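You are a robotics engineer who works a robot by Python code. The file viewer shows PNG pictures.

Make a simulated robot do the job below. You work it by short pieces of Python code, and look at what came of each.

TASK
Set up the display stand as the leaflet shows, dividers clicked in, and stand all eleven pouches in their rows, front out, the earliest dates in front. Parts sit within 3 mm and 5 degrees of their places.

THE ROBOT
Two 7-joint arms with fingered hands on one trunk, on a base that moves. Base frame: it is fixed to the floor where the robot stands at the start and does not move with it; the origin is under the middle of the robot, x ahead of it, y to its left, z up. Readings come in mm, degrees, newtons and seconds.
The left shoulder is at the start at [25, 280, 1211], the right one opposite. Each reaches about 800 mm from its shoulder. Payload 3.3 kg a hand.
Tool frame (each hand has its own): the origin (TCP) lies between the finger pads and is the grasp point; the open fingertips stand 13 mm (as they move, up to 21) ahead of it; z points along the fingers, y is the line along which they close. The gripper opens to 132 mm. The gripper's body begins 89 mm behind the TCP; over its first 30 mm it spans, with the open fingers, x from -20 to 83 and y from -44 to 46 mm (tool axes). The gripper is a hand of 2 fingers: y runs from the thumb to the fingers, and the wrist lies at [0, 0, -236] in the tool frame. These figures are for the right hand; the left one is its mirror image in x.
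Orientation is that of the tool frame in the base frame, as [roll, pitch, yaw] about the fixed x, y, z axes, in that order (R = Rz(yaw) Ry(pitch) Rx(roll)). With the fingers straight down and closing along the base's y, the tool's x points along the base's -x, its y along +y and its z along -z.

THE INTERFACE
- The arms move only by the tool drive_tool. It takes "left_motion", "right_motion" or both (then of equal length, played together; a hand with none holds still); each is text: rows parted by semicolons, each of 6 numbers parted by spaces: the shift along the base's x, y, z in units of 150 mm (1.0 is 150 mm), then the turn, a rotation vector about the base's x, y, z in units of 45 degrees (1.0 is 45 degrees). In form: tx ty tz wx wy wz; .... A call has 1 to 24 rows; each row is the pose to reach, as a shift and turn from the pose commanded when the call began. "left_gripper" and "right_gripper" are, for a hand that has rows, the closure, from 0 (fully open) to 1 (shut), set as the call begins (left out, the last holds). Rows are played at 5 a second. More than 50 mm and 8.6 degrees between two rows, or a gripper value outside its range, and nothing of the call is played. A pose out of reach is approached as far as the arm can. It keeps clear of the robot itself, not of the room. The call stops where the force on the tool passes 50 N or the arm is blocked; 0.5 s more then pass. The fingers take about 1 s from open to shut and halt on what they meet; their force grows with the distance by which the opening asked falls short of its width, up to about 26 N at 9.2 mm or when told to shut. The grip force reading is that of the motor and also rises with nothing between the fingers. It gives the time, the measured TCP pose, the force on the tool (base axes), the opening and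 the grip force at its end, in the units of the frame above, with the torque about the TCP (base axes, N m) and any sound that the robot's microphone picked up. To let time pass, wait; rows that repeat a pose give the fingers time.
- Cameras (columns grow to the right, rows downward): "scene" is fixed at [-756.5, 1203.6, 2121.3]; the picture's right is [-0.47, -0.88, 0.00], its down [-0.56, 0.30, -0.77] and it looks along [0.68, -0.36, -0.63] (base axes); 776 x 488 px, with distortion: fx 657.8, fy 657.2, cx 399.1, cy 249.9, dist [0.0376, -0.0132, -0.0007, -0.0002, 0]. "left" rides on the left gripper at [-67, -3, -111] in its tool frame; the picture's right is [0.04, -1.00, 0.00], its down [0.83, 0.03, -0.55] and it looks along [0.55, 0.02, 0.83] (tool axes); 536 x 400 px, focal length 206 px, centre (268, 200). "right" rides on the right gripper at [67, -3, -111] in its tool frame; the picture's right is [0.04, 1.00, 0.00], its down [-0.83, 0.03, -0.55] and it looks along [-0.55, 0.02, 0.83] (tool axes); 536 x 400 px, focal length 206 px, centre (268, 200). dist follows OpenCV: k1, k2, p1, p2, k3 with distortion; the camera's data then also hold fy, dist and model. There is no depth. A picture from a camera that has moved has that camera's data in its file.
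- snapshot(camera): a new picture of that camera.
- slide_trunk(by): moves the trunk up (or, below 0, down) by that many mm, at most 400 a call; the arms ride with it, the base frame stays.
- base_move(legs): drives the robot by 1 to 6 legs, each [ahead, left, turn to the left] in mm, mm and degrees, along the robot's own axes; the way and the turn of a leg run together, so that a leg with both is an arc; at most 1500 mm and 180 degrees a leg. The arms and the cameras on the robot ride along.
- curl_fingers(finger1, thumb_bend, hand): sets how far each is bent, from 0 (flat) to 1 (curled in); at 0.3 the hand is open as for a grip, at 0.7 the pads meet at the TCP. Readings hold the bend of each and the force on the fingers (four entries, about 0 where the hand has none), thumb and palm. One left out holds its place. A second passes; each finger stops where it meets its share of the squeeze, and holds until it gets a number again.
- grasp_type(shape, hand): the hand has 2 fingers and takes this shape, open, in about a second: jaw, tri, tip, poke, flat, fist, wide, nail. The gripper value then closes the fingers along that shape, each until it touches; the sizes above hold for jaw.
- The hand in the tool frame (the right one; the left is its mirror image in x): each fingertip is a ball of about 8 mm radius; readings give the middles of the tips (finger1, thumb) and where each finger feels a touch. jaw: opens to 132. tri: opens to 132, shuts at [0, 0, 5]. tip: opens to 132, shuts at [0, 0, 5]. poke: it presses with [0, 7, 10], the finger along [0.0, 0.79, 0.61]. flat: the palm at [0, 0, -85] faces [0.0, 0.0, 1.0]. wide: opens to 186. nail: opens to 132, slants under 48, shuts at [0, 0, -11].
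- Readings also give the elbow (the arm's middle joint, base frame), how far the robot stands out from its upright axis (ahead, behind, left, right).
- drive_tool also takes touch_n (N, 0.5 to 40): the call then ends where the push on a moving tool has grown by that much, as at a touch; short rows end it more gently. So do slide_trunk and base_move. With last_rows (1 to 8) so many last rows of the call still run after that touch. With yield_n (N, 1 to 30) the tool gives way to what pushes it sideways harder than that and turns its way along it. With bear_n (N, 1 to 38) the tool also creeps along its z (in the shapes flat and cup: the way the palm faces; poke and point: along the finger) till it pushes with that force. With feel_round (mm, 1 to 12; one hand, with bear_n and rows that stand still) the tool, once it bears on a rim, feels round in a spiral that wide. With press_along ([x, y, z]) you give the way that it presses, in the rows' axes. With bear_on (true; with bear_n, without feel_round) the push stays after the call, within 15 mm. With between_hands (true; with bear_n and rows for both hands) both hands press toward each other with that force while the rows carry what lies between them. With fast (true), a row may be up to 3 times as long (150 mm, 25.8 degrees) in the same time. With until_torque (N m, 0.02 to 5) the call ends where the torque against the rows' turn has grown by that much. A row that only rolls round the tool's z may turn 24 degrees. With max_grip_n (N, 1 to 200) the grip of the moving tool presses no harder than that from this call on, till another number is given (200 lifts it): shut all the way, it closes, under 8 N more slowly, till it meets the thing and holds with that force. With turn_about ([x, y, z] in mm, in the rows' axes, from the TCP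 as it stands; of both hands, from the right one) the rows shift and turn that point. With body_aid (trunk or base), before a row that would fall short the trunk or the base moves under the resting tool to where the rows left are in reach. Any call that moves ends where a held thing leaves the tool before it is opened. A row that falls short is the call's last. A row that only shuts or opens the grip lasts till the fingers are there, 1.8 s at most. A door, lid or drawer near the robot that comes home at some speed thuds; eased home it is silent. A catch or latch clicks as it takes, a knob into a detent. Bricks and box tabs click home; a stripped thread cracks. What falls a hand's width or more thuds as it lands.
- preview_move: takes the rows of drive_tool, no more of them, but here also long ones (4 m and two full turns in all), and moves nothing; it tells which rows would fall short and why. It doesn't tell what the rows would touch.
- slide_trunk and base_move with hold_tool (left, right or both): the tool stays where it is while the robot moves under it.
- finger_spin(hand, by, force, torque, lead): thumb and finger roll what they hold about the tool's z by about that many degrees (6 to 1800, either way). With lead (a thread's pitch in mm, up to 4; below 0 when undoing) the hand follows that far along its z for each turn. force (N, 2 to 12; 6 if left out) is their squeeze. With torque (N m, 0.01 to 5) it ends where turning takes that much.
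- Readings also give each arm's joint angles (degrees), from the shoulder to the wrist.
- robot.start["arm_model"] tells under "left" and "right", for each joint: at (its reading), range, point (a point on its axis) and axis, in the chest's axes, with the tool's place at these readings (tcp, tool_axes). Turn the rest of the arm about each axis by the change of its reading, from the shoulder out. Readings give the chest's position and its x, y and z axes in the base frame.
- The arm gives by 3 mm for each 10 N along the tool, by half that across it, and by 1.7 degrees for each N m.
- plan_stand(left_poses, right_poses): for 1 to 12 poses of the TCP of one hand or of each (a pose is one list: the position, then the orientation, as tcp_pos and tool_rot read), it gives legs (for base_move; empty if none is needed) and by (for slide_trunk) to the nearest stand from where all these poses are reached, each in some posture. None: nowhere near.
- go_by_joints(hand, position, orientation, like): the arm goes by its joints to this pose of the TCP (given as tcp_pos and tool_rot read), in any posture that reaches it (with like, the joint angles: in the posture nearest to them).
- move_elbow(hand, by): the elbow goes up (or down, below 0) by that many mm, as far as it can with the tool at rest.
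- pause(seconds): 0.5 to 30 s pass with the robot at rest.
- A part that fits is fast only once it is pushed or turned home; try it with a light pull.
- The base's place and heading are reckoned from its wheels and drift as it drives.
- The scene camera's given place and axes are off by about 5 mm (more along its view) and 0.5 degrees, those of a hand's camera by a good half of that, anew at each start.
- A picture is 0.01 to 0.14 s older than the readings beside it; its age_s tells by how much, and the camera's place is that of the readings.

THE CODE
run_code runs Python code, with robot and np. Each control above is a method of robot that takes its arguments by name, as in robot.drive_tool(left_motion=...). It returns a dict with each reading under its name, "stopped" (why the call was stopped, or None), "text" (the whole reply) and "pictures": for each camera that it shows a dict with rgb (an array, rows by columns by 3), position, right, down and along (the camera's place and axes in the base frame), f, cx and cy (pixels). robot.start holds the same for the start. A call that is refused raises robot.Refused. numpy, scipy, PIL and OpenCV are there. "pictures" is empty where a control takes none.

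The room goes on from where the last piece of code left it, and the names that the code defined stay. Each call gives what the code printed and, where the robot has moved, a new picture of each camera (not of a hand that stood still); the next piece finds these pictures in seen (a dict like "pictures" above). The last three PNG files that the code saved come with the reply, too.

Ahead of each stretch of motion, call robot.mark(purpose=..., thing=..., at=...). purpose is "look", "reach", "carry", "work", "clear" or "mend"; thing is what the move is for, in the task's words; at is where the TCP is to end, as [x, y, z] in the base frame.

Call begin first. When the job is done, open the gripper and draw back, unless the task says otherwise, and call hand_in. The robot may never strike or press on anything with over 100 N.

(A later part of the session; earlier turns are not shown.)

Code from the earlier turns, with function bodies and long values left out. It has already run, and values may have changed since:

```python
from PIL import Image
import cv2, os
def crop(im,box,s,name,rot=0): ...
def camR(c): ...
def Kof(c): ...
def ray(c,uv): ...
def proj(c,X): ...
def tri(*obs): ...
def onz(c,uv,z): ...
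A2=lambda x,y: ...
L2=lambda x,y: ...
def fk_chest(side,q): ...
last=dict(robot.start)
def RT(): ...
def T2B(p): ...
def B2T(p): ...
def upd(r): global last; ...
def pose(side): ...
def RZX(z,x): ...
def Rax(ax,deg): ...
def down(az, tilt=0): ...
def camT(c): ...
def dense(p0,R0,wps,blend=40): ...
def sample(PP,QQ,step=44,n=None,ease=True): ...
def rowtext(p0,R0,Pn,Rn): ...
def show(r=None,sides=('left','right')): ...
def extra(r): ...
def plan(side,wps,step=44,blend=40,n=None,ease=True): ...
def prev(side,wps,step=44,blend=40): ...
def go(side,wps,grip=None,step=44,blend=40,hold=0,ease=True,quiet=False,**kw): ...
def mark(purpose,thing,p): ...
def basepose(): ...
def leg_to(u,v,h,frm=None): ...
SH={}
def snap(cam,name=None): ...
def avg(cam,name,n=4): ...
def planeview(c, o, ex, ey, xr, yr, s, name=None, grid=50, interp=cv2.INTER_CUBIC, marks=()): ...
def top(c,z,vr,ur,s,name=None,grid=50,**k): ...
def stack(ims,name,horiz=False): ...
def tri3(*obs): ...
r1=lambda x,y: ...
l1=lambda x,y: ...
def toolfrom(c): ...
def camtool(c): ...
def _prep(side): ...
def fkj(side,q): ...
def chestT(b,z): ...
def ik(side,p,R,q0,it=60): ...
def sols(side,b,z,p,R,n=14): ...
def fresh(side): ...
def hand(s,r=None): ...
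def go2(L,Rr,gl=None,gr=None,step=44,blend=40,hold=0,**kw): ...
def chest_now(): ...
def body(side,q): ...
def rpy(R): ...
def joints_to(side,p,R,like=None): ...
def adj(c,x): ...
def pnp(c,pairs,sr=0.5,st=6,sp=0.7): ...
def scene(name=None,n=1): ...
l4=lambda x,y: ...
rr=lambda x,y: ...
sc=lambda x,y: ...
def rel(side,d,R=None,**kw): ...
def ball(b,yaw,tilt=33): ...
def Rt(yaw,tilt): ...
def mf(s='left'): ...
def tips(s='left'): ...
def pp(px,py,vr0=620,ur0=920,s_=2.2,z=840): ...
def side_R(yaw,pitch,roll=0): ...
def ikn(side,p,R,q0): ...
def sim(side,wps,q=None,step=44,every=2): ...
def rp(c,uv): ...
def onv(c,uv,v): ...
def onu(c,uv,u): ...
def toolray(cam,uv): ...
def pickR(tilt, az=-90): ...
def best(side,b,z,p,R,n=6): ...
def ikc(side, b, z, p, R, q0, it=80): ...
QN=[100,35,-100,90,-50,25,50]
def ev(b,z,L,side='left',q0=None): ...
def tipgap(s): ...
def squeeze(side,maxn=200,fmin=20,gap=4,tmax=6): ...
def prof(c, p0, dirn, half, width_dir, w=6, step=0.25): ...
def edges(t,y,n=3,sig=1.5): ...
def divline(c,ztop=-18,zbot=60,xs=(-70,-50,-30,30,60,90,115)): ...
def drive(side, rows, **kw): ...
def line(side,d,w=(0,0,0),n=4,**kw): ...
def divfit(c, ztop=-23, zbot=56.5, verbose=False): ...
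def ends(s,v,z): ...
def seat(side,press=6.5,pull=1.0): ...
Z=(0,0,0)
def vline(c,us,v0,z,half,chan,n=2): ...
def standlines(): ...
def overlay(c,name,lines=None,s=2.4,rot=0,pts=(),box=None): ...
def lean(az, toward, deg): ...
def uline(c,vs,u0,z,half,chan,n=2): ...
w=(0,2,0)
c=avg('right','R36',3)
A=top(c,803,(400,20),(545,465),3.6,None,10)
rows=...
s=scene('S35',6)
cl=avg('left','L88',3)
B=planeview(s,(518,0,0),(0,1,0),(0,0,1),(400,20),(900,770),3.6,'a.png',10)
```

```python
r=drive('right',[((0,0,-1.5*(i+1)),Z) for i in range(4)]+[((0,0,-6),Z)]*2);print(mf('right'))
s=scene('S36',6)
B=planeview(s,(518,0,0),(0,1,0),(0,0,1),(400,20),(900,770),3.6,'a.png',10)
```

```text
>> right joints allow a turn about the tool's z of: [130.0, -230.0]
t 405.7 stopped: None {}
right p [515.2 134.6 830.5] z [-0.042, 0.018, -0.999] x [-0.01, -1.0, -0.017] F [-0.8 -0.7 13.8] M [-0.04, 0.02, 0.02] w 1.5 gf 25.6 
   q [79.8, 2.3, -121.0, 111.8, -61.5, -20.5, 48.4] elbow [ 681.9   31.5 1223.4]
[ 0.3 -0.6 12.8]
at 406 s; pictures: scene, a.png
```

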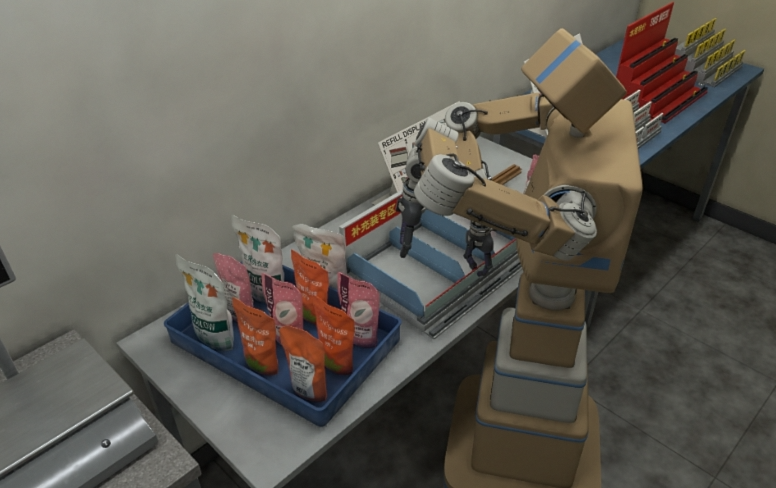

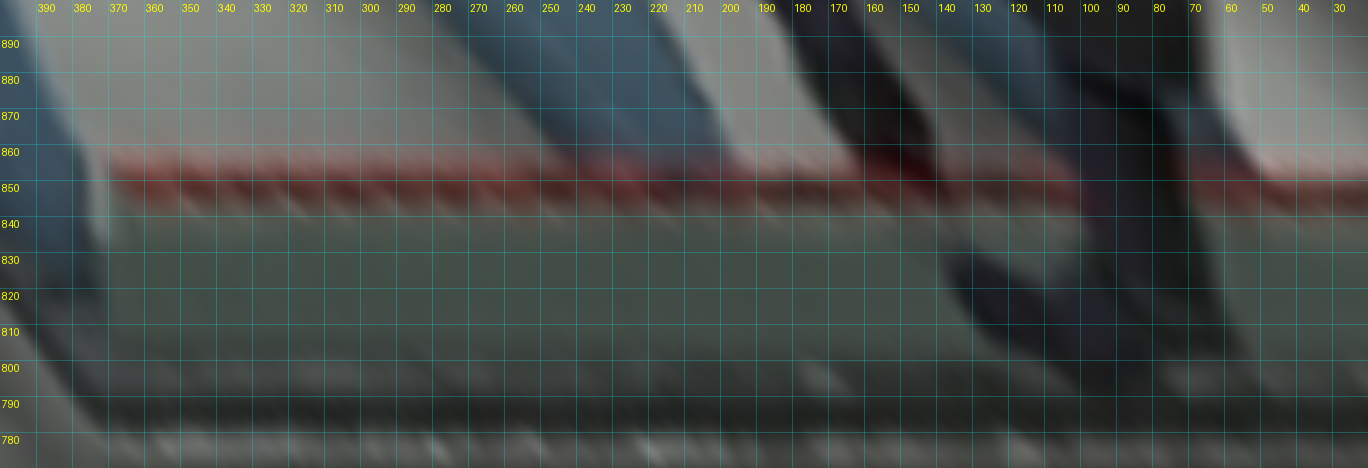

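```python
W=[((516,134,905),down(269)),((620,60,1010),down(245)),((745,-40,1080),lean(220,190,5))]
r=prev('right',W,blend=30)
if 'every row is in reach' in r['text']:
    mark('clear','front fence',(745,-40,1080))
    r=drive('right',[((0,0,2.5),Z),((0,0,5),Z),((0,0,5),Z)],right_gripper=0.78)
    r=go('right',W,blend=30)
def station(cam,az,tilt):
    R=down(az,-tilt);return np.array(cam,float)-R@np.array([-66,-2,-111.]),R
ST={'S4':station((760,565,1090),100,35),'S3':station((745,720,1095),-80,35),'S2':station((660,835,1090),-80,35),'S1':station((770,975,1135),-80,35)}
for k,(p_,R_) in ST.items(): print(k,np.round(p_),np.round(R_[:,2],2))
for b in [(285,420,-15),(285,380,-10),(285,450,-5),(285,400,0),(250,450,-10)]:
    for z in (1293,1380): print(b,z,ev(b,z,list(ST.values())))
s=scene('S37',4);crop(s['rgb'],(330,200,560,350),5,'b.png')
```

```text
11 rows: every row is in reach
right fingertips at the last pose, as now bent (base frame): [[716.0, 195.0, 1070.0], [727.0, 188.0, 1072.0]]
  >> right joints allow a turn about the tool's z of: [130.0, -230.0]
t 406.8 stopped: None {}
right p [515.6 133.6 831.8] z [-0.042, 0.016, -0.999] x [-0.012, -1.0, -0.016] F [-1.   0.4  0.6] M [-0.04, -0.01, 0.0] w 29.0 gf 0.0 
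   q [79.8, 2.2, -120.9, 112.1, -61.7, -20.7, 49.0] elbow [ 679.1   31.5 1224.5]
  >> right joints allow a turn about the tool's z of: [110.0, -230.0]
t 410.2 stopped: None {}
right p [ 744.3  -41.4 1078. ] z [0.093, 0.017, -0.996] x [-0.759, -0.646, -0.082] F [ 0.7  0.8 -0.5] M [-0.02, 0.03, 0.03] w 29.9 gf 0.1 
   q [134.9, 55.8, -124.8, 128.5, -78.1, 15.0, 58.5] elbow [ 683.1 -247.3 1408.9]
S4 [ 742.  681. 1037.] [-0.1  0.6 -0.8]
S3 [ 763.  604. 1042.] [ 0.1 -0.6 -0.8]
S2 [ 678.  719. 1037.] [ 0.1 -0.6 -0.8]
S1 [ 788.  859. 1082.] [ 0.1 -0.6 -0.8]
(285, 420, -15) 1293 [-3, 31, 21, 1]
(285, 420, -15) 1380 [-5, 42, 32, 18]
(285, 380, -10) 1293 [0, 31, 17, -123]
(285, 380, -10) 1380 [0, 40, 35, 2]
(285, 450, -5) 1293 [-15, 36, 28, 9]
(285, 450, -5) 1380 [-11, 42, 38, 19]
(285, 400, 0) 1293 [-22, 36, 26, -47]
(285, 400, 0) 1380 [-21, 40, 36, 1]
(250, 450, -10) 1293 [-48, 35, 26, 1]
(250, 450, -10) 1380 [-45, 42, 39, 13]
at 410 s; pictures: scene, right, b.png
```

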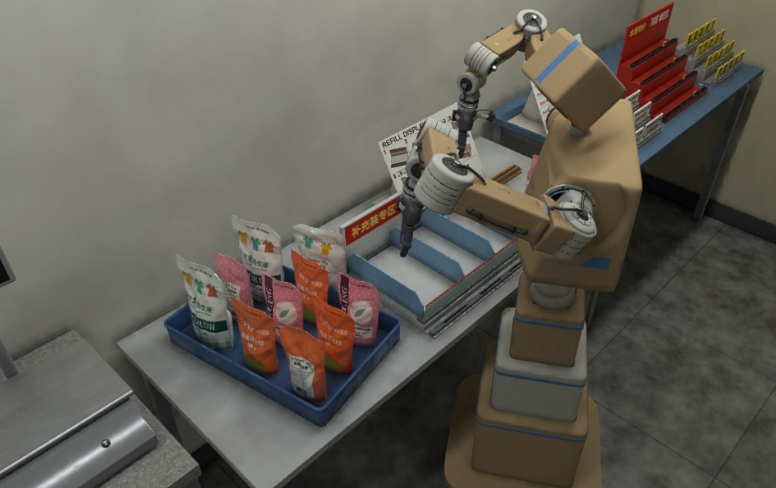

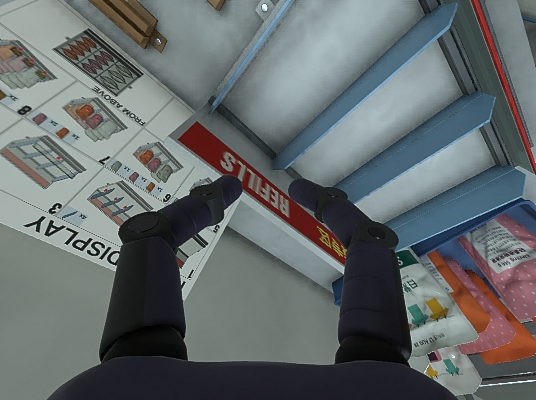

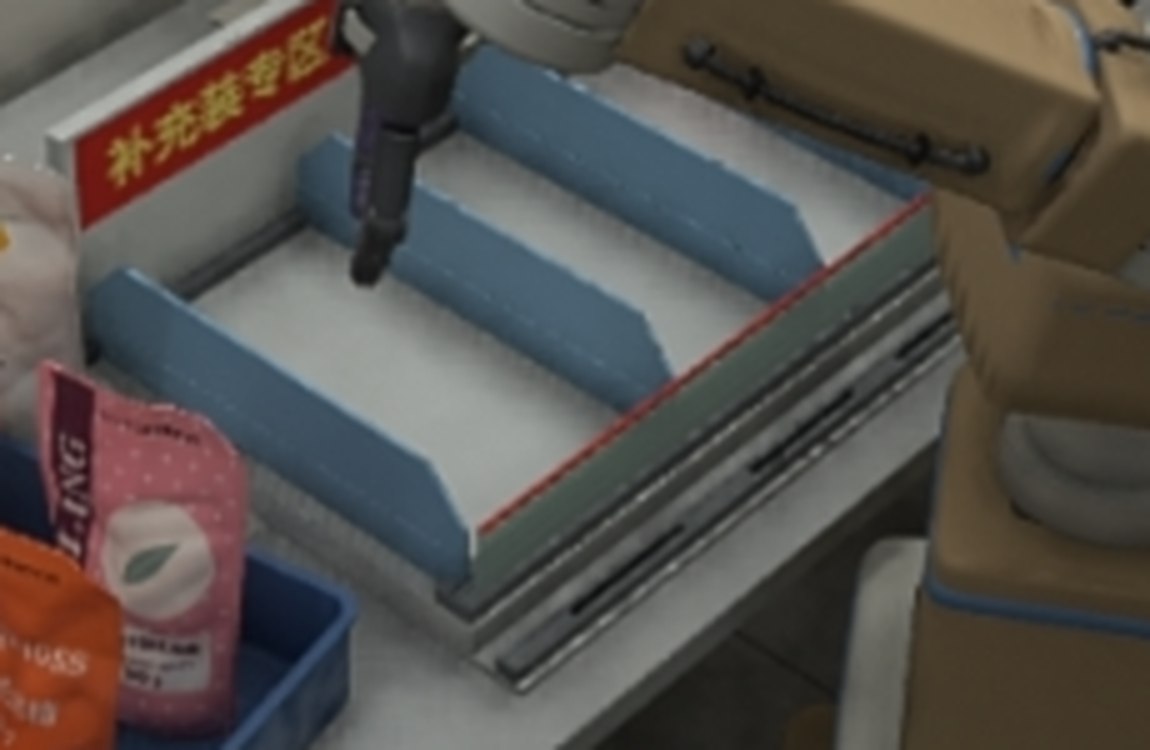

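```python
import inspect
c=scene('S38',4)
```

```text
at 410 s; pictures: none, as the robot has not moved
```

```python
c=SH['S38']
Image.fromarray(c['rgb']).resize((1552,976),Image.LANCZOS).save('s.png')
show()
print(sorted(SH.keys()))
import os
print([f for f in os.listdir('.') if f.endswith('.png')])
print(os.getcwd())
print(c['position'])
```

```text
t 410.2 stopped: None {}
left p [ 518.9  456.9 1114. ] z [0.118, 0.115, -0.986] x [0.707, 0.688, 0.165] F [ 0.8 -0.5 -0.5] M [0.01, -0.0, 0.03] w 32.9 gf 0.1 
   q [119.6, 21.6, -100.0, 109.5, -83.6, 16.2, 99.6] elbow [ 322.5  547.  1427.3]
right p [ 744.3  -41.4 1078. ] z [0.093, 0.017, -0.996] x [-0.759, -0.646, -0.082] F [ 0.7  0.8 -0.5] M [-0.02, 0.03, 0.03] w 29.9 gf 0.1 
   q [134.9, 55.8, -124.8, 128.5, -78.1, 15.0, 58.5] elbow [ 683.1 -247.3 1408.9]
['L0', 'L1', 'L10', 'L11', 'L12', 'L13', 'L14', 'L15', 'L16', 'L17', 'L18', 'L19', 'L2', 'L20', 'L21', 'L22', 'L23', 'L24', 'L25', 'L26', 'L27', 'L28', 'L29', 'L3', 'L30', 'L31', 'L32', 'L33', 'L34', 'L35', 'L36', 'L37', 'L38', 'L39', 'L4', 'L40', 'L41', 'L42', 'L43', 'L44', 'L45', 'L46', 'L47', 'L48', 'L49', 'L5', 'L50', 'L51', 'L52', 'L53', 'L54', 'L55', 'L56', 'L57', 'L58', 'L59', 'L6', 'L60', 'L61', 'L62', 'L63', 'L64', 'L65', 'L66', 'L67', 'L68', 'L69', 'L7', 'L70', 'L71', 'L72', 'L73', 'L74', 'L75', 'L76', 'L77', 'L78', 'L79', 'L8', 'L80', 'L81', 'L82', 'L83', 'L84', 'L85', 'L86', 'L87', 'L88', 'L9', 'R0', 'R1', 'R10', 'R11', 'R12', 'R13', 'R14', 'R15', 'R16', 'R17', 'R18', 'R19', 'R2', 'R20', 'R21', 'R22', 'R23', 'R24', 'R25', 'R26', 'R27', 'R28', 'R29', 'R3', 'R30', 'R31', 'R32', 'R33', 'R34', 'R35', 'R36', 'R4', 'R5', 'R6', 'R7', 'R8', 'R9', 'S0', 'S1', 'S10', 'S11', 'S12', 'S13', 'S14', 'S15', 'S16', 'S17', 'S18', 'S19', 'S2', 'S20', 'S21', 'S22', 'S23',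 'S24', 'S25', 'S26', 'S27', 'S28', 'S29', 'S3', 'S30', 'S31', 'S32', 'S33', 'S34', 'S35', 'S36', 'S37', 'S38', 'S4', 'S5', 'S6', 'S7', 'S8', 'S9', 'l0.png', 's0.png', 'tmp']
['a.png', 'c.png', 's.png', 'b.png']
/workdir/runs/start0
[-348.  1375.4 2121.8]
at 410 s; pictures: s.png
```

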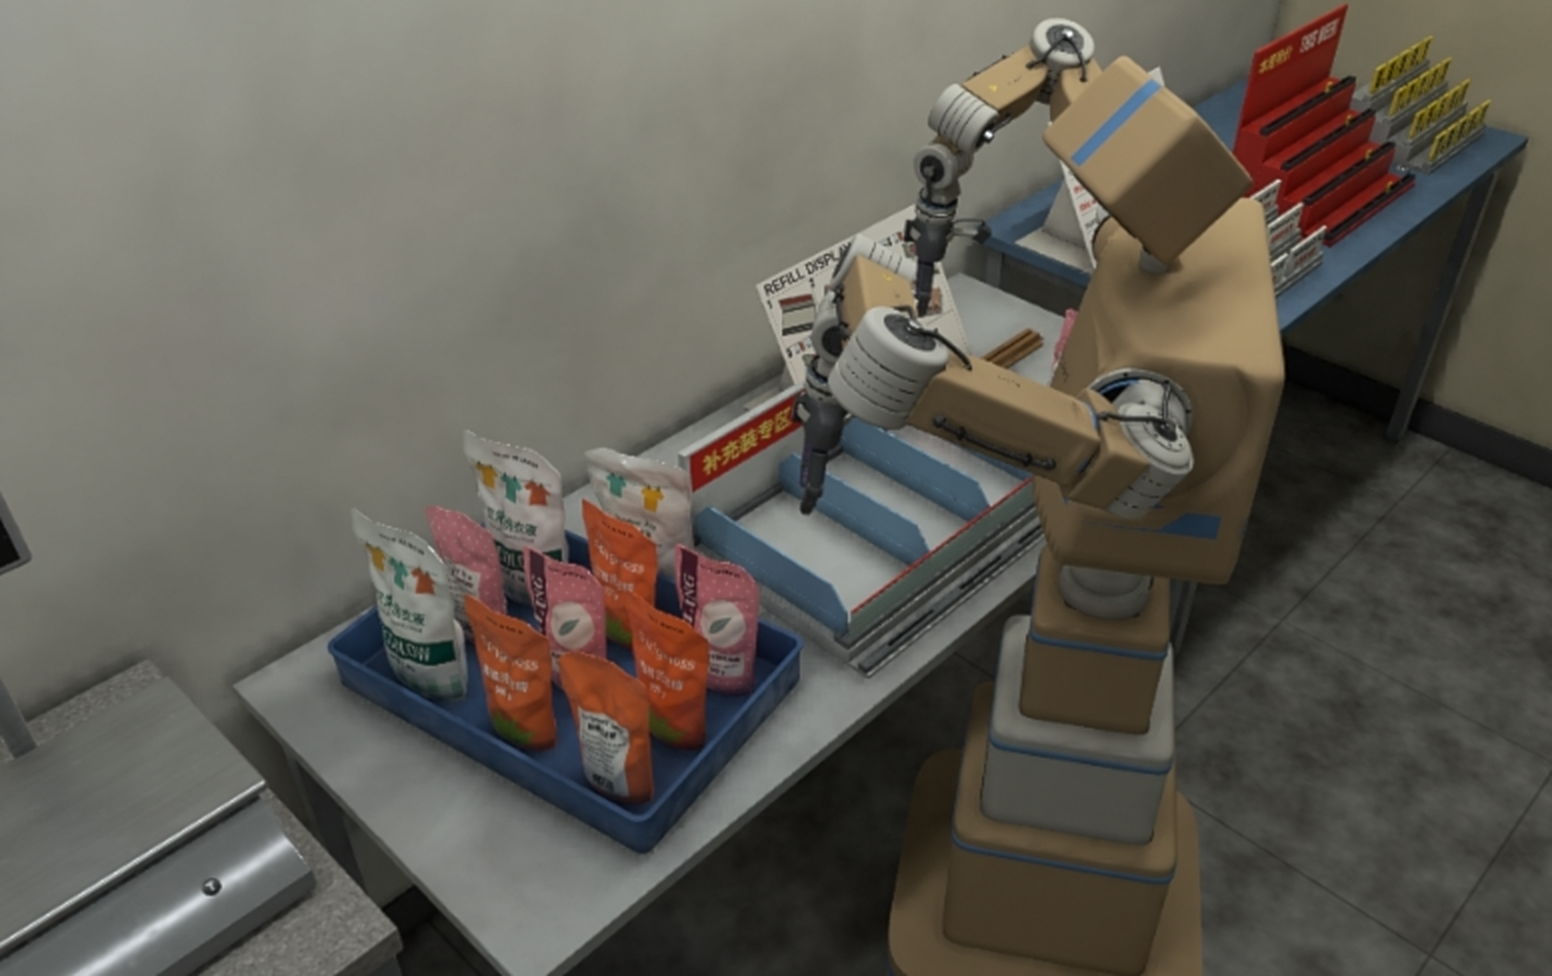

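```python
cl=avg('left','L89',4);cr=avg('right','R37',4)
Image.fromarray(cl['rgb']).resize((1608,1200),Image.LANCZOS).save('a.png')
Image.fromarray(cr['rgb']).resize((1072,800),Image.LANCZOS).save('b.png')
print(cl['position'],cl['along'],cr['position'],cr['along'])
c=scene('S38',8)
crop(c['rgb'],(150,190,420,430),5,'c.png')
```

```text
[ 457.7  398.9 1213.4] [ 0.5  0.5 -0.7] [ 685.4  -88.1 1182.9] [ 0.5  0.4 -0.8]
at 410 s; pictures: a.png, b.png, c.png
```

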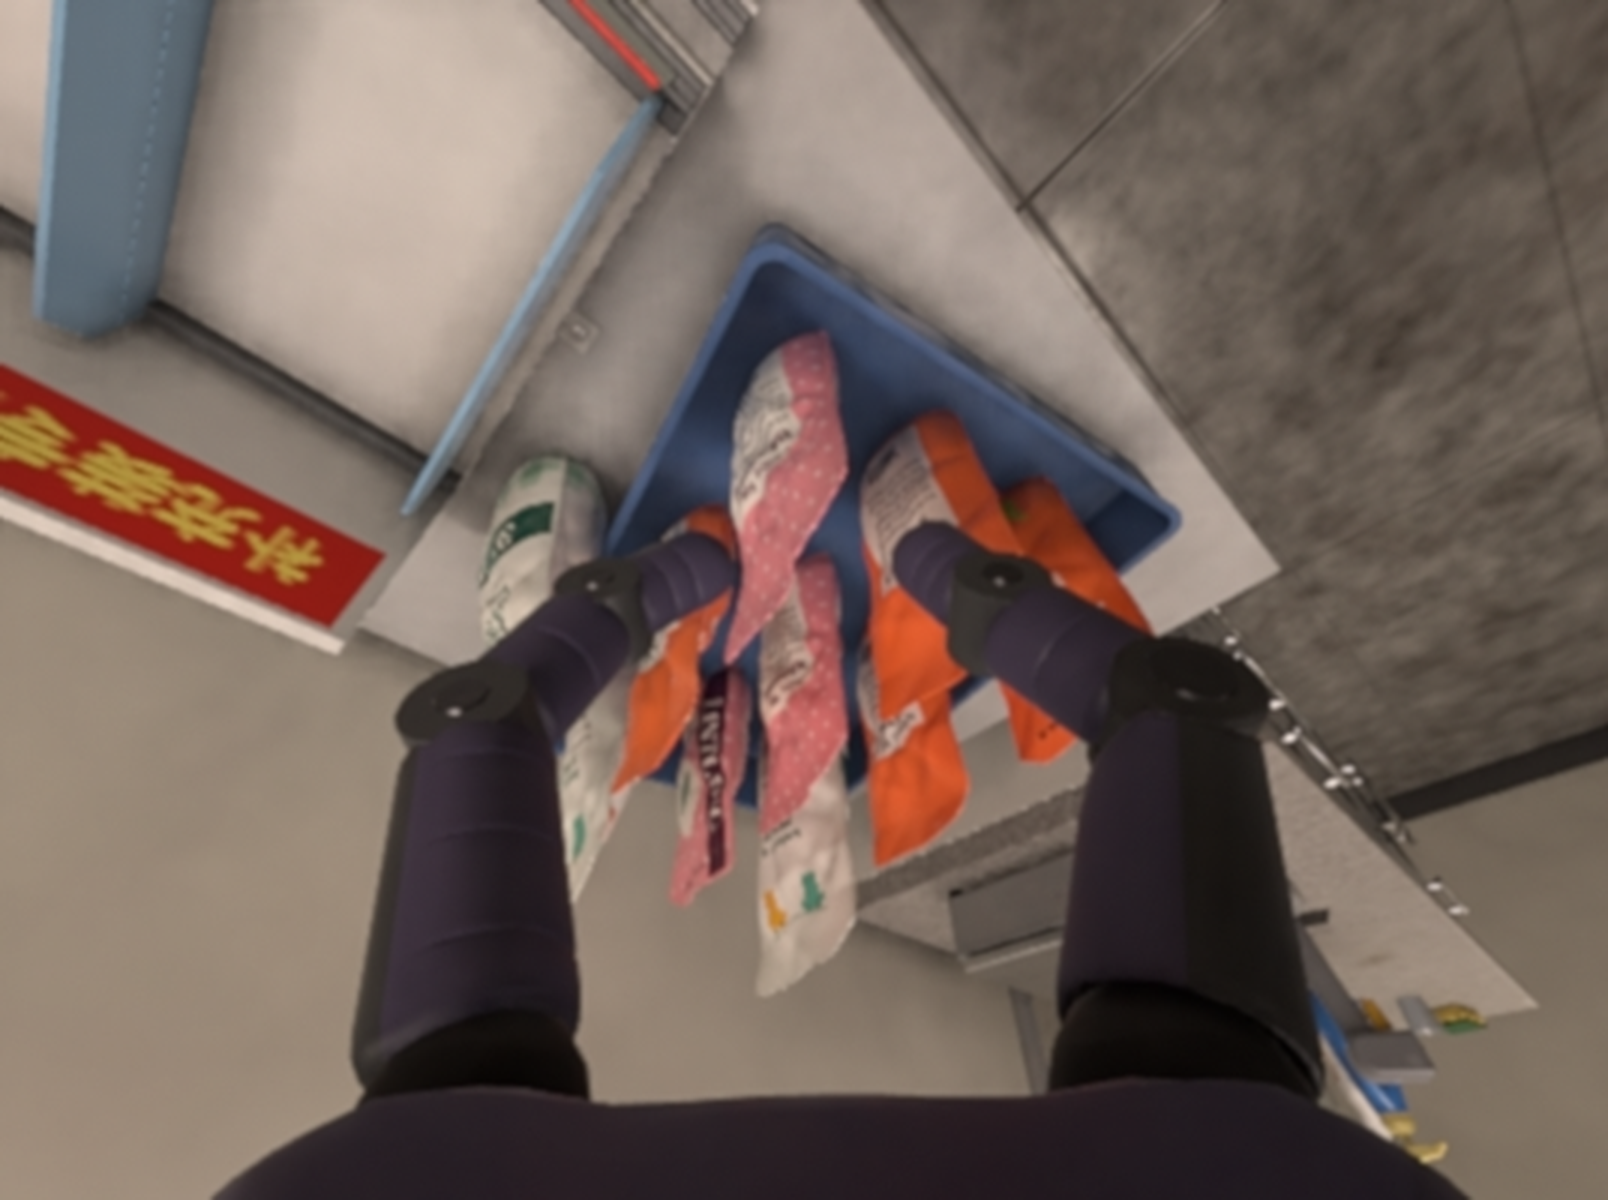

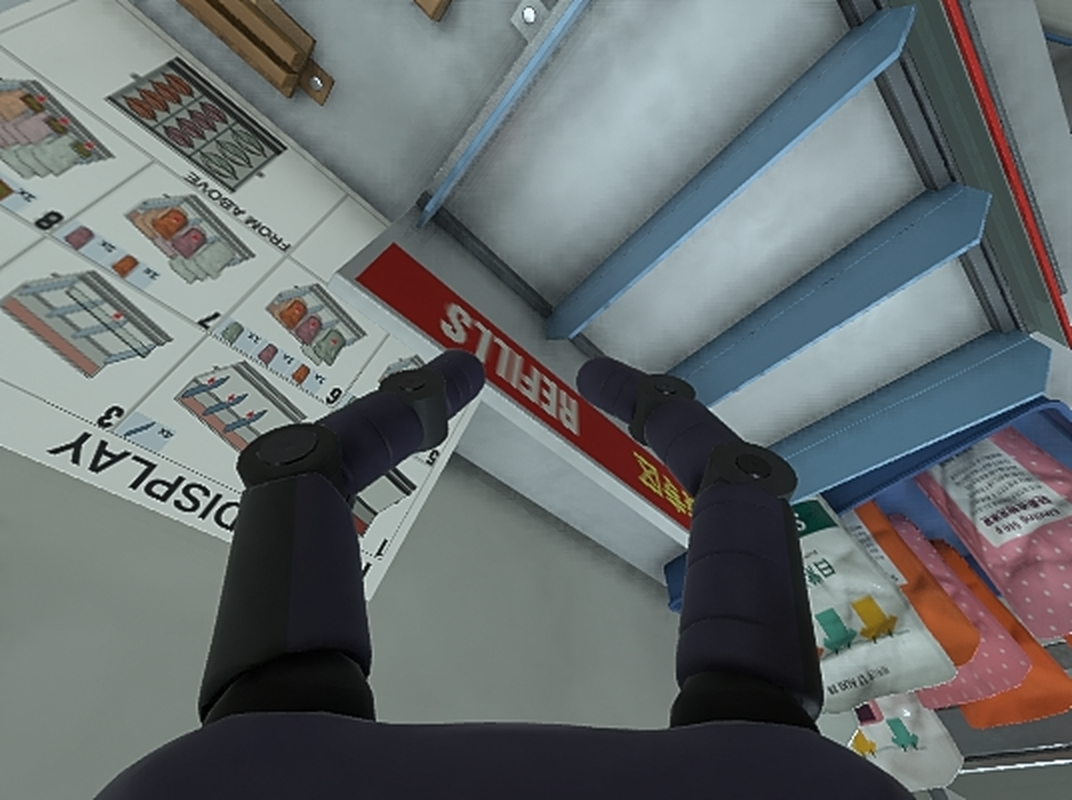

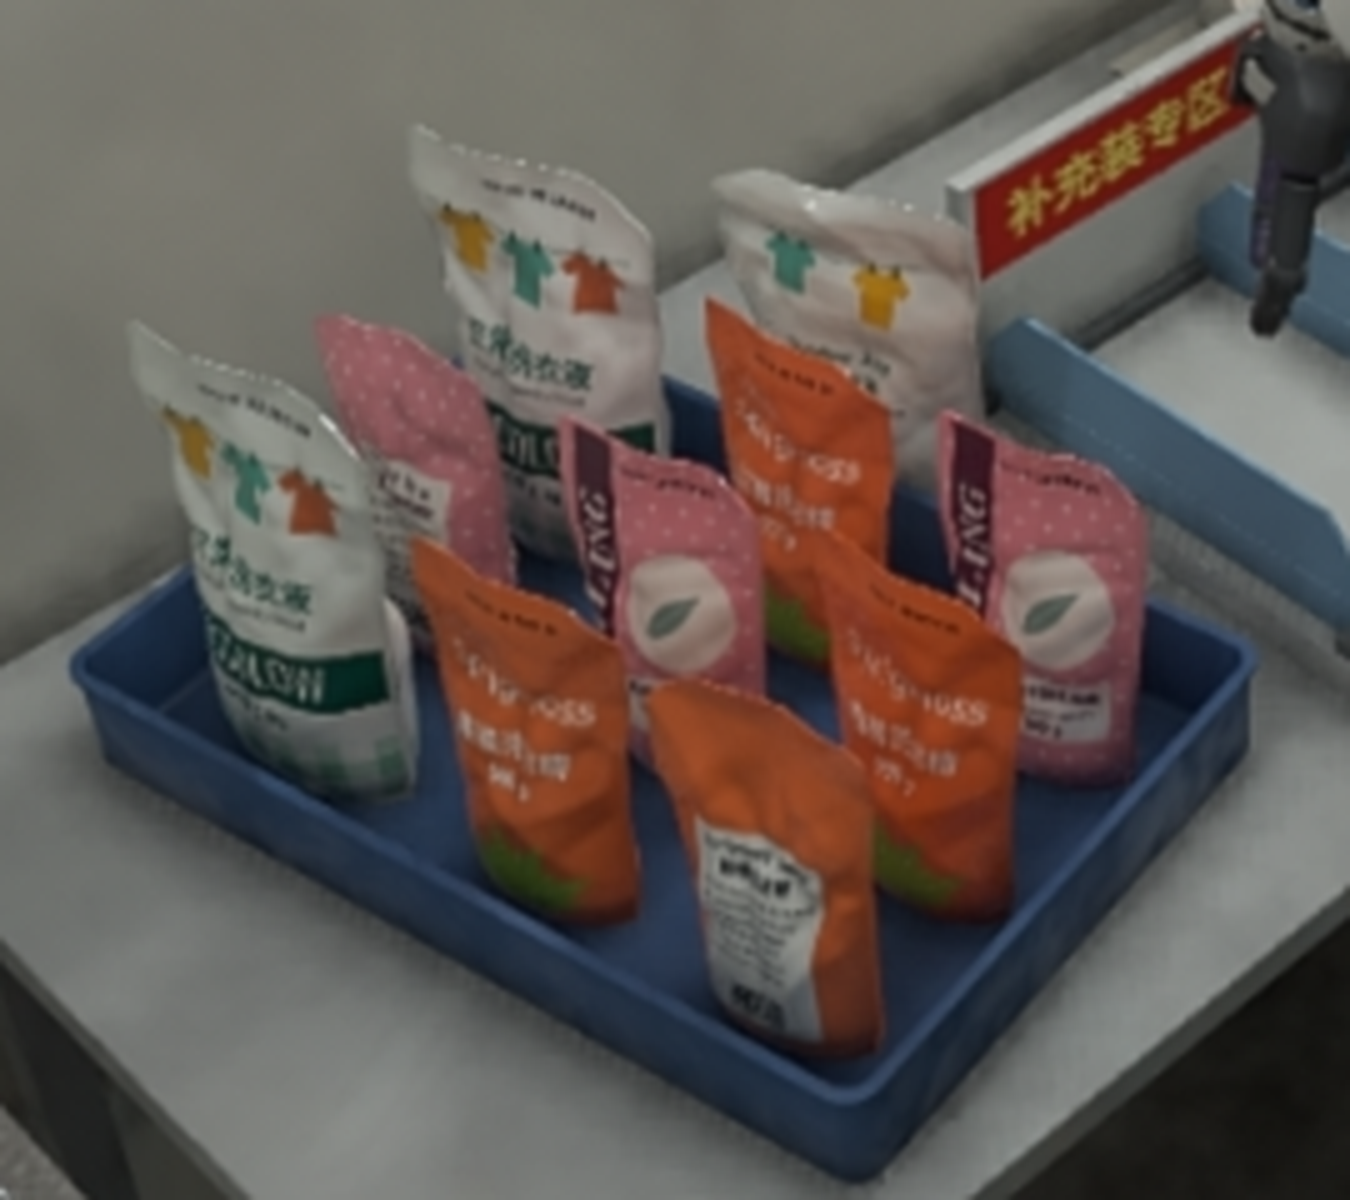

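```python
print(QN)
am=robot.start['arm_model']['left']
print({k:(v if k!='joints' else None) for k,v in am.items()} if isinstance(am,dict) else am)
b0=basepose()
for b in [tuple(b0),(285,200,20),(285,300,20),(285,300,10),(285,400,20),(285,450,10)]:
  for z in (1293,1380):
    out=[]
    for az,tl in [(100,35),(100,20),(100,5),(80,35),(80,20),(80,5),(60,20)]:
        p,R=station((740,570,1100),az,tl)
        out.append(round(ev(b,z,[(p,R)])[0]))
    print(np.round(b),z,out)
for az,tl in [(100,35),(100,20),(100,5)]: print(station((740,570,1100),az,tl)[0])
```

```text
[100, 35, -100, 90, -50, 25, 50]
{'at': [-15.37, 146.56, 39.54, 105.93, -79.55, 53.09, -129.79], 'range': [[-66.0, 170.0], [-23.0, 147.0], [-147.0, 147.0], [2.0, 144.0], [-84.0, 84.0], [-115.0, 115.0], [-172.0, 172.0]], 'point': [[16.8, 211.9, 1.3], [16.8, 278.0, 1.4], [35.9, 326.0, 71.8], [104.2, 423.0, 240.0], [264.0, 302.8, 244.9], [308.5, 339.1, 203.6], [310.0, 339.3, 148.7]], 'axis': [[0.0, -1.0, -0.0018], [0.9649, 0.0005, -0.2625], [-0.219, -0.5496, -0.8062], [0.5027, 0.6446, -0.576], [-0.4401, -0.3826, -0.8123], [-0.6405, 0.7678, -0.0146], [-0.026, -0.0027, 0.9997]], 'slides': [False, False, False, False, False, False, False], 'tcp': [314.7, 339.8, -32.6], 'tool_axes': [[-0.9997, -0.001, -0.026], [-0.001, 1.0, 0.0026], [0.026, 0.0027, -0.9997]]}
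[280. 104.  31.] 1293 [-377, -330, -246, -340, -314, -253, -288]
[280. 104.  31.] 1380 [-378, -313, -251, -341, -319, -251, -286]
[285 200  20] 1293 [-248, -185, -125, -154, -174, -185, -156]
[285 200  20] 1380 [-281, -218, -165, -207, -214, -217, -204]
[285 300  20] 1293 [-225, -134, -16, -146, -126, -108, -109]
[285 300  20] 1380 [-258, -176, -76, -200, -176, -161, -168]
[285 300  10] 1293 [-16, 6, 14, 3, 9, 15, 13]
[285 300  10] 1380 [-12, 8, 16, 4, 11, 18, 15]
[285 400  20] 1293 [-211, -121, -4, -159, -119, -84, -107]
[285 400  20] 1380 [-234, -168, -65, -205, -173, -150, -172]
[285 450  10] 1293 [-158, -10, 12, -69, -10, 10, -6]
[285 450  10] 1380 [-191, -19, 12, -131, -19, 6, -15]
[ 721.5  686.3 1046.9]
[ 724.6  668.8 1018.3]
[728.9 644.6 995.2]
at 410 s; pictures: none, as the robot has not moved
```

```python
SEEDS=[QN,[119.6,21.6,-100,109.5,-60,16,99],[60,20,-60,60,-30,20,120],[80,40,-80,50,-40,60,150],[30,30,-30,90,0,60,60],[100,35,-100,90,-50,25,-50],[60,60,-90,70,-20,40,-100]]
def best(b,z,p,R,side='left',seeds=None):
    o=[ikc(side,b,z,p,R,q0,60) for q0 in (seeds or SEEDS)]
    return max(o,key=lambda t:t[0])
for b in [tuple(b0),(285,200,20),(285,200,10),(285,200,0),(285,300,10),(285,300,0)]:
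  for z in (1293,1380):
    out=[]
    for az,tl in [(100,35),(100,20),(100,5),(80,20),(80,5),(60,20),(60,5)]:
        p,R=station((740,570,1100),az,tl)
        out.append(round(best(b,z,p,R,seeds=SEEDS[:4])[0]))
    print(np.round(b),z,out)
print(last['chest'] if 'chest' in last else [k for k in last])
```

```text
[280. 104.  31.] 1293 [-377, -304, -234, -290, -246, -281, -235]
[280. 104.  31.] 1380 [-378, -313, -249, -296, -248, -271, -249]
[285 200  20] 1293 [-248, -185, -125, -174, -185, -156, -214]
[285 200  20] 1380 [-281, -218, -165, -214, -216, -204, -194]
[285 200  10] 1293 [0, 6, 13, 9, 9, 13, -20]
[285 200  10] 1380 [3, 10, 18, 14, 4, 19, -64]
[285 200   0] 1293 [0, 5, 11, 9, 13, 12, 14]
[285 200   0] 1380 [3, 10, 17, 13, 18, 17, 19]
[285 300  10] 1293 [-16, 6, 14, 9, 15, 13, 12]
[285 300  10] 1380 [-12, 8, 16, 11, 19, 15, 6]
[285 300   0] 1293 [0, 7, 13, 9, 15, 12, 16]
[285 300   0] 1380 [1, 9, 16, 12, 18, 15, 19]
['stopped', 'text', 'clock', 'left_tcp_pos', 'left_tool_rot', 'left_ft_force', 'left_ft_torque', 'left_gripper_width', 'left_finger_force', 'left_shape', 'left_bend', 'left_finger forces', 'left_fingertips', 'left_joint angles', 'left_elbow', 'right_tcp_pos', 'right_tool_rot', 'right_ft_force', 'right_ft_torque', 'right_gripper_width', 'right_finger_force', 'right_shape', 'right_bend', 'right_finger forces', 'right_fingertips', 'right_joint angles', 'right_elbow', "right joints allow a turn about the tool's z of", 'trunk travel left (down, up)', 'robot x, y, heading', 'stands out', 'chest position', 'chest axes', 'pictures']
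at 410 s; pictures: none, as the robot has not moved
```

```python
cs=SH['S38'];cl=SH['L89']
S=lambda x,y:(150+x/5,190+y/5)
Lp=lambda x,y:(x/3,y/3)
for n,a,b in [('P1far',S(940,413),Lp(727,664)),('P1near',S(1145,500),Lp(848,470)),('W1far',S(130,322),Lp(762,996)),('W1near',S(375,470),Lp(858,915)),('O1far',S(413,540),Lp(877,866)),('O1near',S(625,640),Lp(969,800)),('Pbfar',S(315,318),Lp(676,903)),('O4far',S(707,300),Lp(614,790)),('O2bfar',S(648,692),Lp(1026,762)),('P2far',S(560,420),Lp(765,830)),('O3far',S(815,530),Lp(883,710)),('O3near',S(1020,650),Lp(968,680))]:
    print(n,tri((cs,a),(cl,b)))
top(cs,985,(950,380),(420,1100),1.6,'a.png')
top(cs,1035,(950,380),(420,1100),1.6,'b.png')
```

```text
P1far (array([675.4, 540.9, 989. ]), array([0.9, 0.9]))
P1near (array([551.2, 509.7, 981.2]), array([2.3, 2.3]))
W1far (array([ 982.7,  819.7, 1042.5]), array([0.5, 0.5]))
W1near (array([ 820.4,  787.2, 1020.7]), array([1.3, 1.3]))
O1far (array([796. , 788. , 988.8]), array([1.2, 1.2]))
O1near (array([672.1, 755.8, 986.7]), array([7.2, 7.2]))
Pbfar (array([988.5, 716.9, 981.7]), array([0.2, 0.2]))
O4far (array([838.3, 564.4, 987.3]), array([0.5, 0.5]))
O2bfar (array([634.1, 768. , 976.7]), array([0.6, 0.6]))
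P2far (array([814.9, 681.6, 987.5]), array([1., 1.]))
O3far (array([655.2, 642.9, 983.7]), array([1.8, 1.8]))
O3near (array([555.9, 624.3, 991.8]), array([33.7, 33.7]))
at 410 s; pictures: a.png, b.png
```

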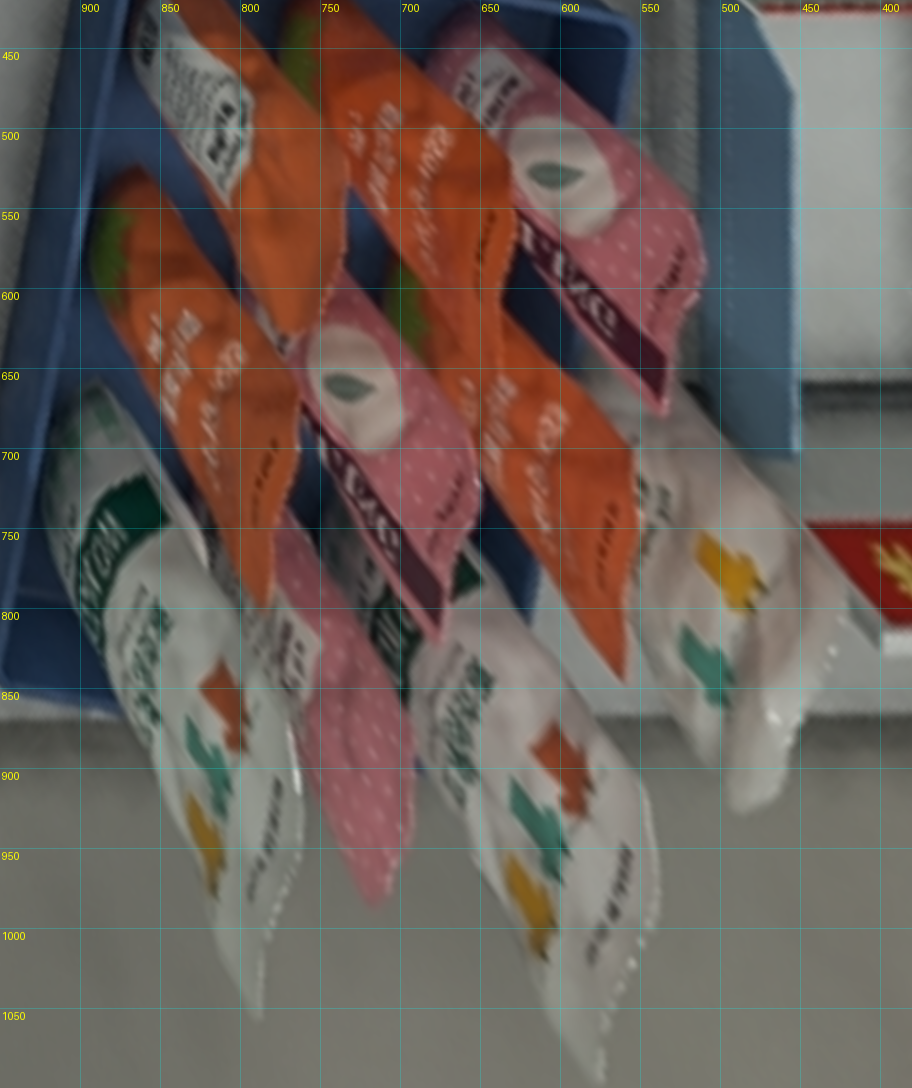

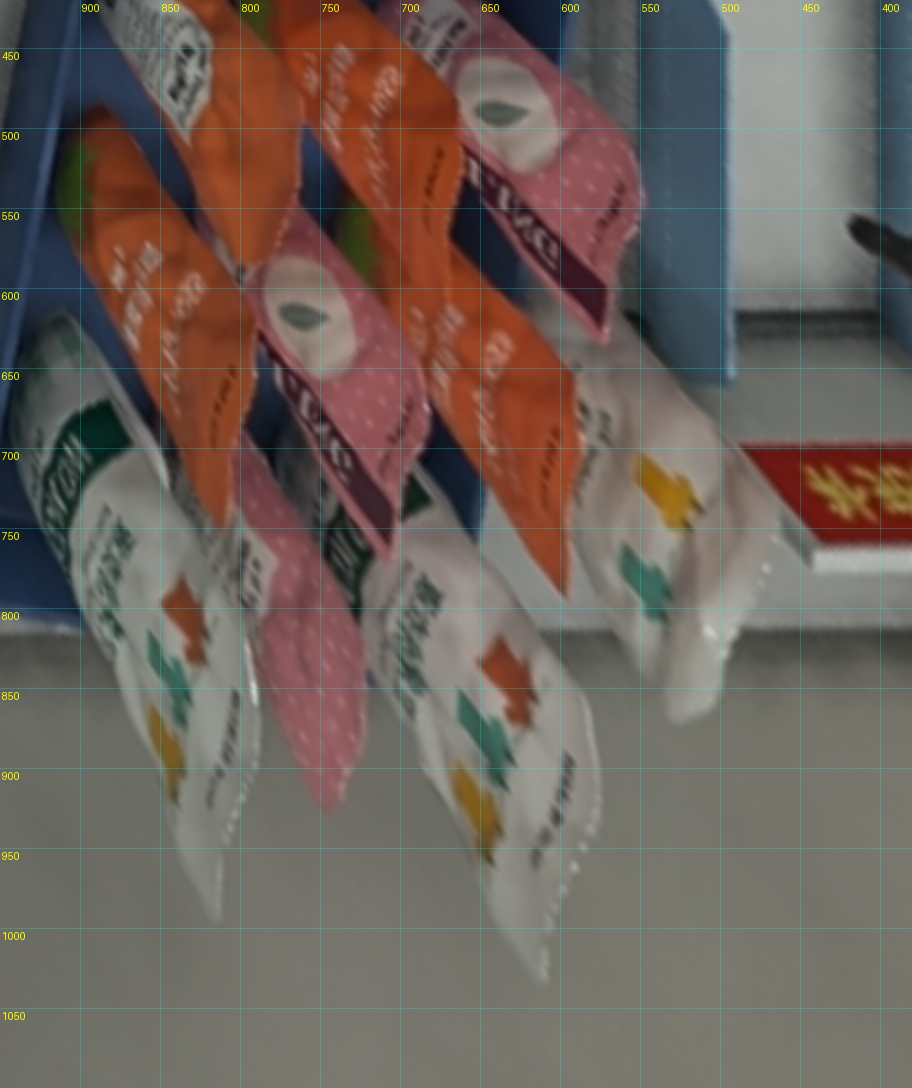

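```python
TG={'P1':((590,524,968),1,1.),'O3':((585,630,970),1,1.),'O4':((755,556,970),1,1.),'P2':((730,660,970),1,1.),'O1':((715,772,972),1,1.),'W2':((925,592,1020),1,1.35),'W1':((875,797,1020),1,1.35),'O2b':((590,748,965),-1,1.),'Pb':((945,705,968),-1,1.)}
TOPS={'P1':((551,510),(675,541),990),'O3':((525,628),(655,643),990),'O4':((705,553),(840,564),990),'P2':((690,650),(815,681),990),'O1':((668,762),(796,788),990),'W2':((860,578),(1030,612),1045),'W1':((820,787),(983,820),1045),'O2b':((505,735),(634,768),985),'Pb':((862,692),(988,717),988),'Wp':((765,470),(925,500),1035)}
msk=np.zeros((400,536),np.uint8)
for poly in ([(70,400),(120,365),(118,340),(131,232),(185,186),(232,174),(247,188),(215,222),(188,250),(196,365),(352,362),(358,250),(316,222),(296,185),(310,170),(352,184),(424,225),(428,260),(442,362),(495,400)],):
    cv2.fillPoly(msk,[np.array(poly,np.int32)],1)
msk=cv2.dilate(msk,np.ones((7,7),np.uint8))
CP=np.array([-67,-3,-111.]);CRi=np.array([0.04,-1,0]);CD=np.array([.83,.03,-.55]);CA=np.array([.55,.02,.83])
ea=np.array([np.cos(np.radians(11)),np.sin(np.radians(11)),0]);eb=np.array([-ea[1],ea[0],0])
names=list(TG);TP=np.array([TG[n][0] for n in names],float);TS=np.array([TG[n][1] for n in names]);TK=np.array([TG[n][2] for n in names])
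toppts=np.concatenate([np.c_[np.linspace(a,b,6),np.full(6,z)] for a,b,z in TOPS.values()])
def quality(p,R):
    c=p+R@CP;r_,d_,a_=R@CRi,R@CD,R@CA
    def pr(X):
        Y=X-c;dep=Y@a_;return np.c_[268+206*(Y@r_)/dep,200+206*(Y@d_)/dep],dep
    q,dep=pr(TP);qa,_=pr(TP+ea*20);qb,_=pr(TP-ea*20);qz,_=pr(TP+[0,0,1.])
    L=(qa-qb)/40;H=qz-q;ls=np.linalg.norm(L,axis=1);hs=np.abs(L[:,0]*H[:,1]-L[:,1]*H[:,0])/ls
    ls2=np.abs(L[:,0]*H[:,1]-L[:,1]*H[:,0])/np.linalg.norm(H,axis=1)
    ok=(dep>30)&(((c-TP)@eb)*TS>20)
    for x in (q,qa,qb):
        ins=(x[:,0]>6)&(x[:,0]<530)&(x[:,1]>6)&(x[:,1]<394);ok&=ins
        ok&=msk[np.clip(x[:,1],0,399).astype(int),np.clip(x[:,0],0,535).astype(int)]==0
    # occlusion by other tops
    for i,n in enumerate(names):
        if not ok[i]: continue
        for m,(a,b,z) in TOPS.items():
            if m==n: continue
            a=np.array(a,float);b=np.array(b,float);A=np.c_[(c-TP[i])[:2],a-b]
            if abs(np.linalg.det(A))<1e-6: continue
            t,s=np.linalg.solve(A,a-TP[i][:2])
            if 0<t<1 and -.1<s<1.1 and TP[i][2]+t*(c[2]-TP[i][2])<z+5: ok[i]=False;break
    return np.where(ok,np.minimum(ls2/1.2,hs/0.95)*TK,0)
HP=np.array([[0,24,13],[0,-24,13],[0,57,-50],[0,-57,-50],[-85,0,-95],[-85,25,-120],[-85,-25,-120],[22,45,-90],[22,-45,-90]],float)
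def clear(p,R):
    X=p+HP@R.T;d=np.linalg.norm(X[:,None,:2]-toppts[None,:,:2],axis=2);dz=X[:,None,2]-toppts[None,:,2]
    return np.min(np.where(dz>0,np.hypot(d,dz),d-30)),X[:,2].min()
rng=np.random.default_rng(0);C=[]
import time;t0=time.time()
while time.time()-t0<50:
    p=np.array([rng.uniform(480,980),rng.uniform(480,950),rng.uniform(1020,1110)]);az=rng.uniform(-85,100);R=lean(az,rng.uniform(0,360),rng.uniform(0,35))
    cl_,zm=clear(p,R)
    if cl_<28 or zm<1012: continue
    q=quality(p,R)
    if q.max()>.8: C.append((p,R,az,q))
Q=np.array([c[3] for c in C]);print(len(C))
from collections import defaultdict
D=defaultdict(list)
for i,q in enumerate(Q): D[tuple(n for n,x in zip(names,q) if x>.88)].append(i)
for k in sorted(D,key=lambda k:-len(k))[:45]:
    if len(k)<2: break
    ii=D[k];j=max(ii,key=lambda i:min(Q[i][names.index(n)] for n in k))
    print(k,len(ii),'az range',np.round([min(C[i][2] for i in ii),max(C[i][2] for i in ii)]),'best',np.round(C[j][0]),round(C[j][2]),np.round(C[j][1][:,2],2),np.round(Q[j],2))
```

```text
3415
('O3', 'P2', 'W2') 2 az range [-83. -63.] best [ 719.  654. 1052.] -83 [ 0.2 -0.5 -0.8] [0.7 0.9 0.7 0.9 0.  0.9 0.  0.  0. ]
('W2', 'W1') 48 az range [-79.  28.] best [ 901.  893. 1059.] 14 [ 0.2 -0.5 -0.9] [0.  0.  0.  0.  0.  1.2 1.4 0.  0. ]
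('P2', 'W2') 5 az range [-76.  11.] best [ 736.  827. 1026.] 9 [-0. -0. -1.] [0.  0.  0.  1.1 0.4 0.9 0.3 0.  0. ]
('P2', 'O1') 4 az range [-41.  -5.] best [ 772.  875. 1035.] -5 [ 0.2 -0.2 -0.9] [0.  0.  0.  1.  1.  0.7 0.  0.  0. ]
('O1', 'W1') 7 az range [-77.  37.] best [ 695.  759. 1054.] -77 [ 0.3 -0.5 -0.8] [0.  0.8 0.5 0.7 1.  0.  1.  0.  0. ]
('O4', 'W2') 1 az range [30. 30.] best [ 776.  699. 1035.] 30 [-0.4 -0.  -0.9] [0.  0.  0.9 0.  0.  1.1 0.  0.  0. ]
('P1', 'O4') 2 az range [-82. -73.] best [ 720.  529. 1032.] -73 [ 0.2 -0.4 -0.9] [1.1 0.  1.  0.  0.  0.  0.  0.  0. ]
('P1', 'O3') 4 az range [-44.  23.] best [ 694.  686. 1030.] -43 [ 0.4 -0.2 -0.9] [1.  1.2 0.  0.7 0.  0.4 0.  0.  0. ]
('O1', 'W2') 4 az range [-76.   2.] best [ 747.  847. 1032.] 2 [ 0.5  0.2 -0.8] [0.  0.  0.  0.  0.9 1.  0.3 0.  0. ]
('P2', 'W1') 2 az range [-69. -68.] best [ 848.  880. 1038.] -68 [ 0.3  0.3 -0.9] [0.  0.  0.  1.  0.  0.  1.2 0.  0. ]
('O4', 'P2') 3 az range [-49.  23.] best [ 757.  815. 1028.] -18 [ 0.3 -0.1 -0.9] [0.  0.  0.9 1.  0.8 0.  0.4 0.  0. ]
('O3', 'P2') 2 az range [-73. -60.] best [ 748.  684. 1051.] -60 [ 0.1 -0.5 -0.8] [0.8 1.1 0.6 0.9 0.  0.  0.  0.  0. ]
('P1', 'O2b') 1 az range [3. 3.] best [ 616.  626. 1050.] 3 [ 0.5 -0.2 -0.8] [0.9 0.4 0.  0.  0.  0.2 0.  1.  0. ]
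at 410 s; pictures: none, as the robot has not moved
```

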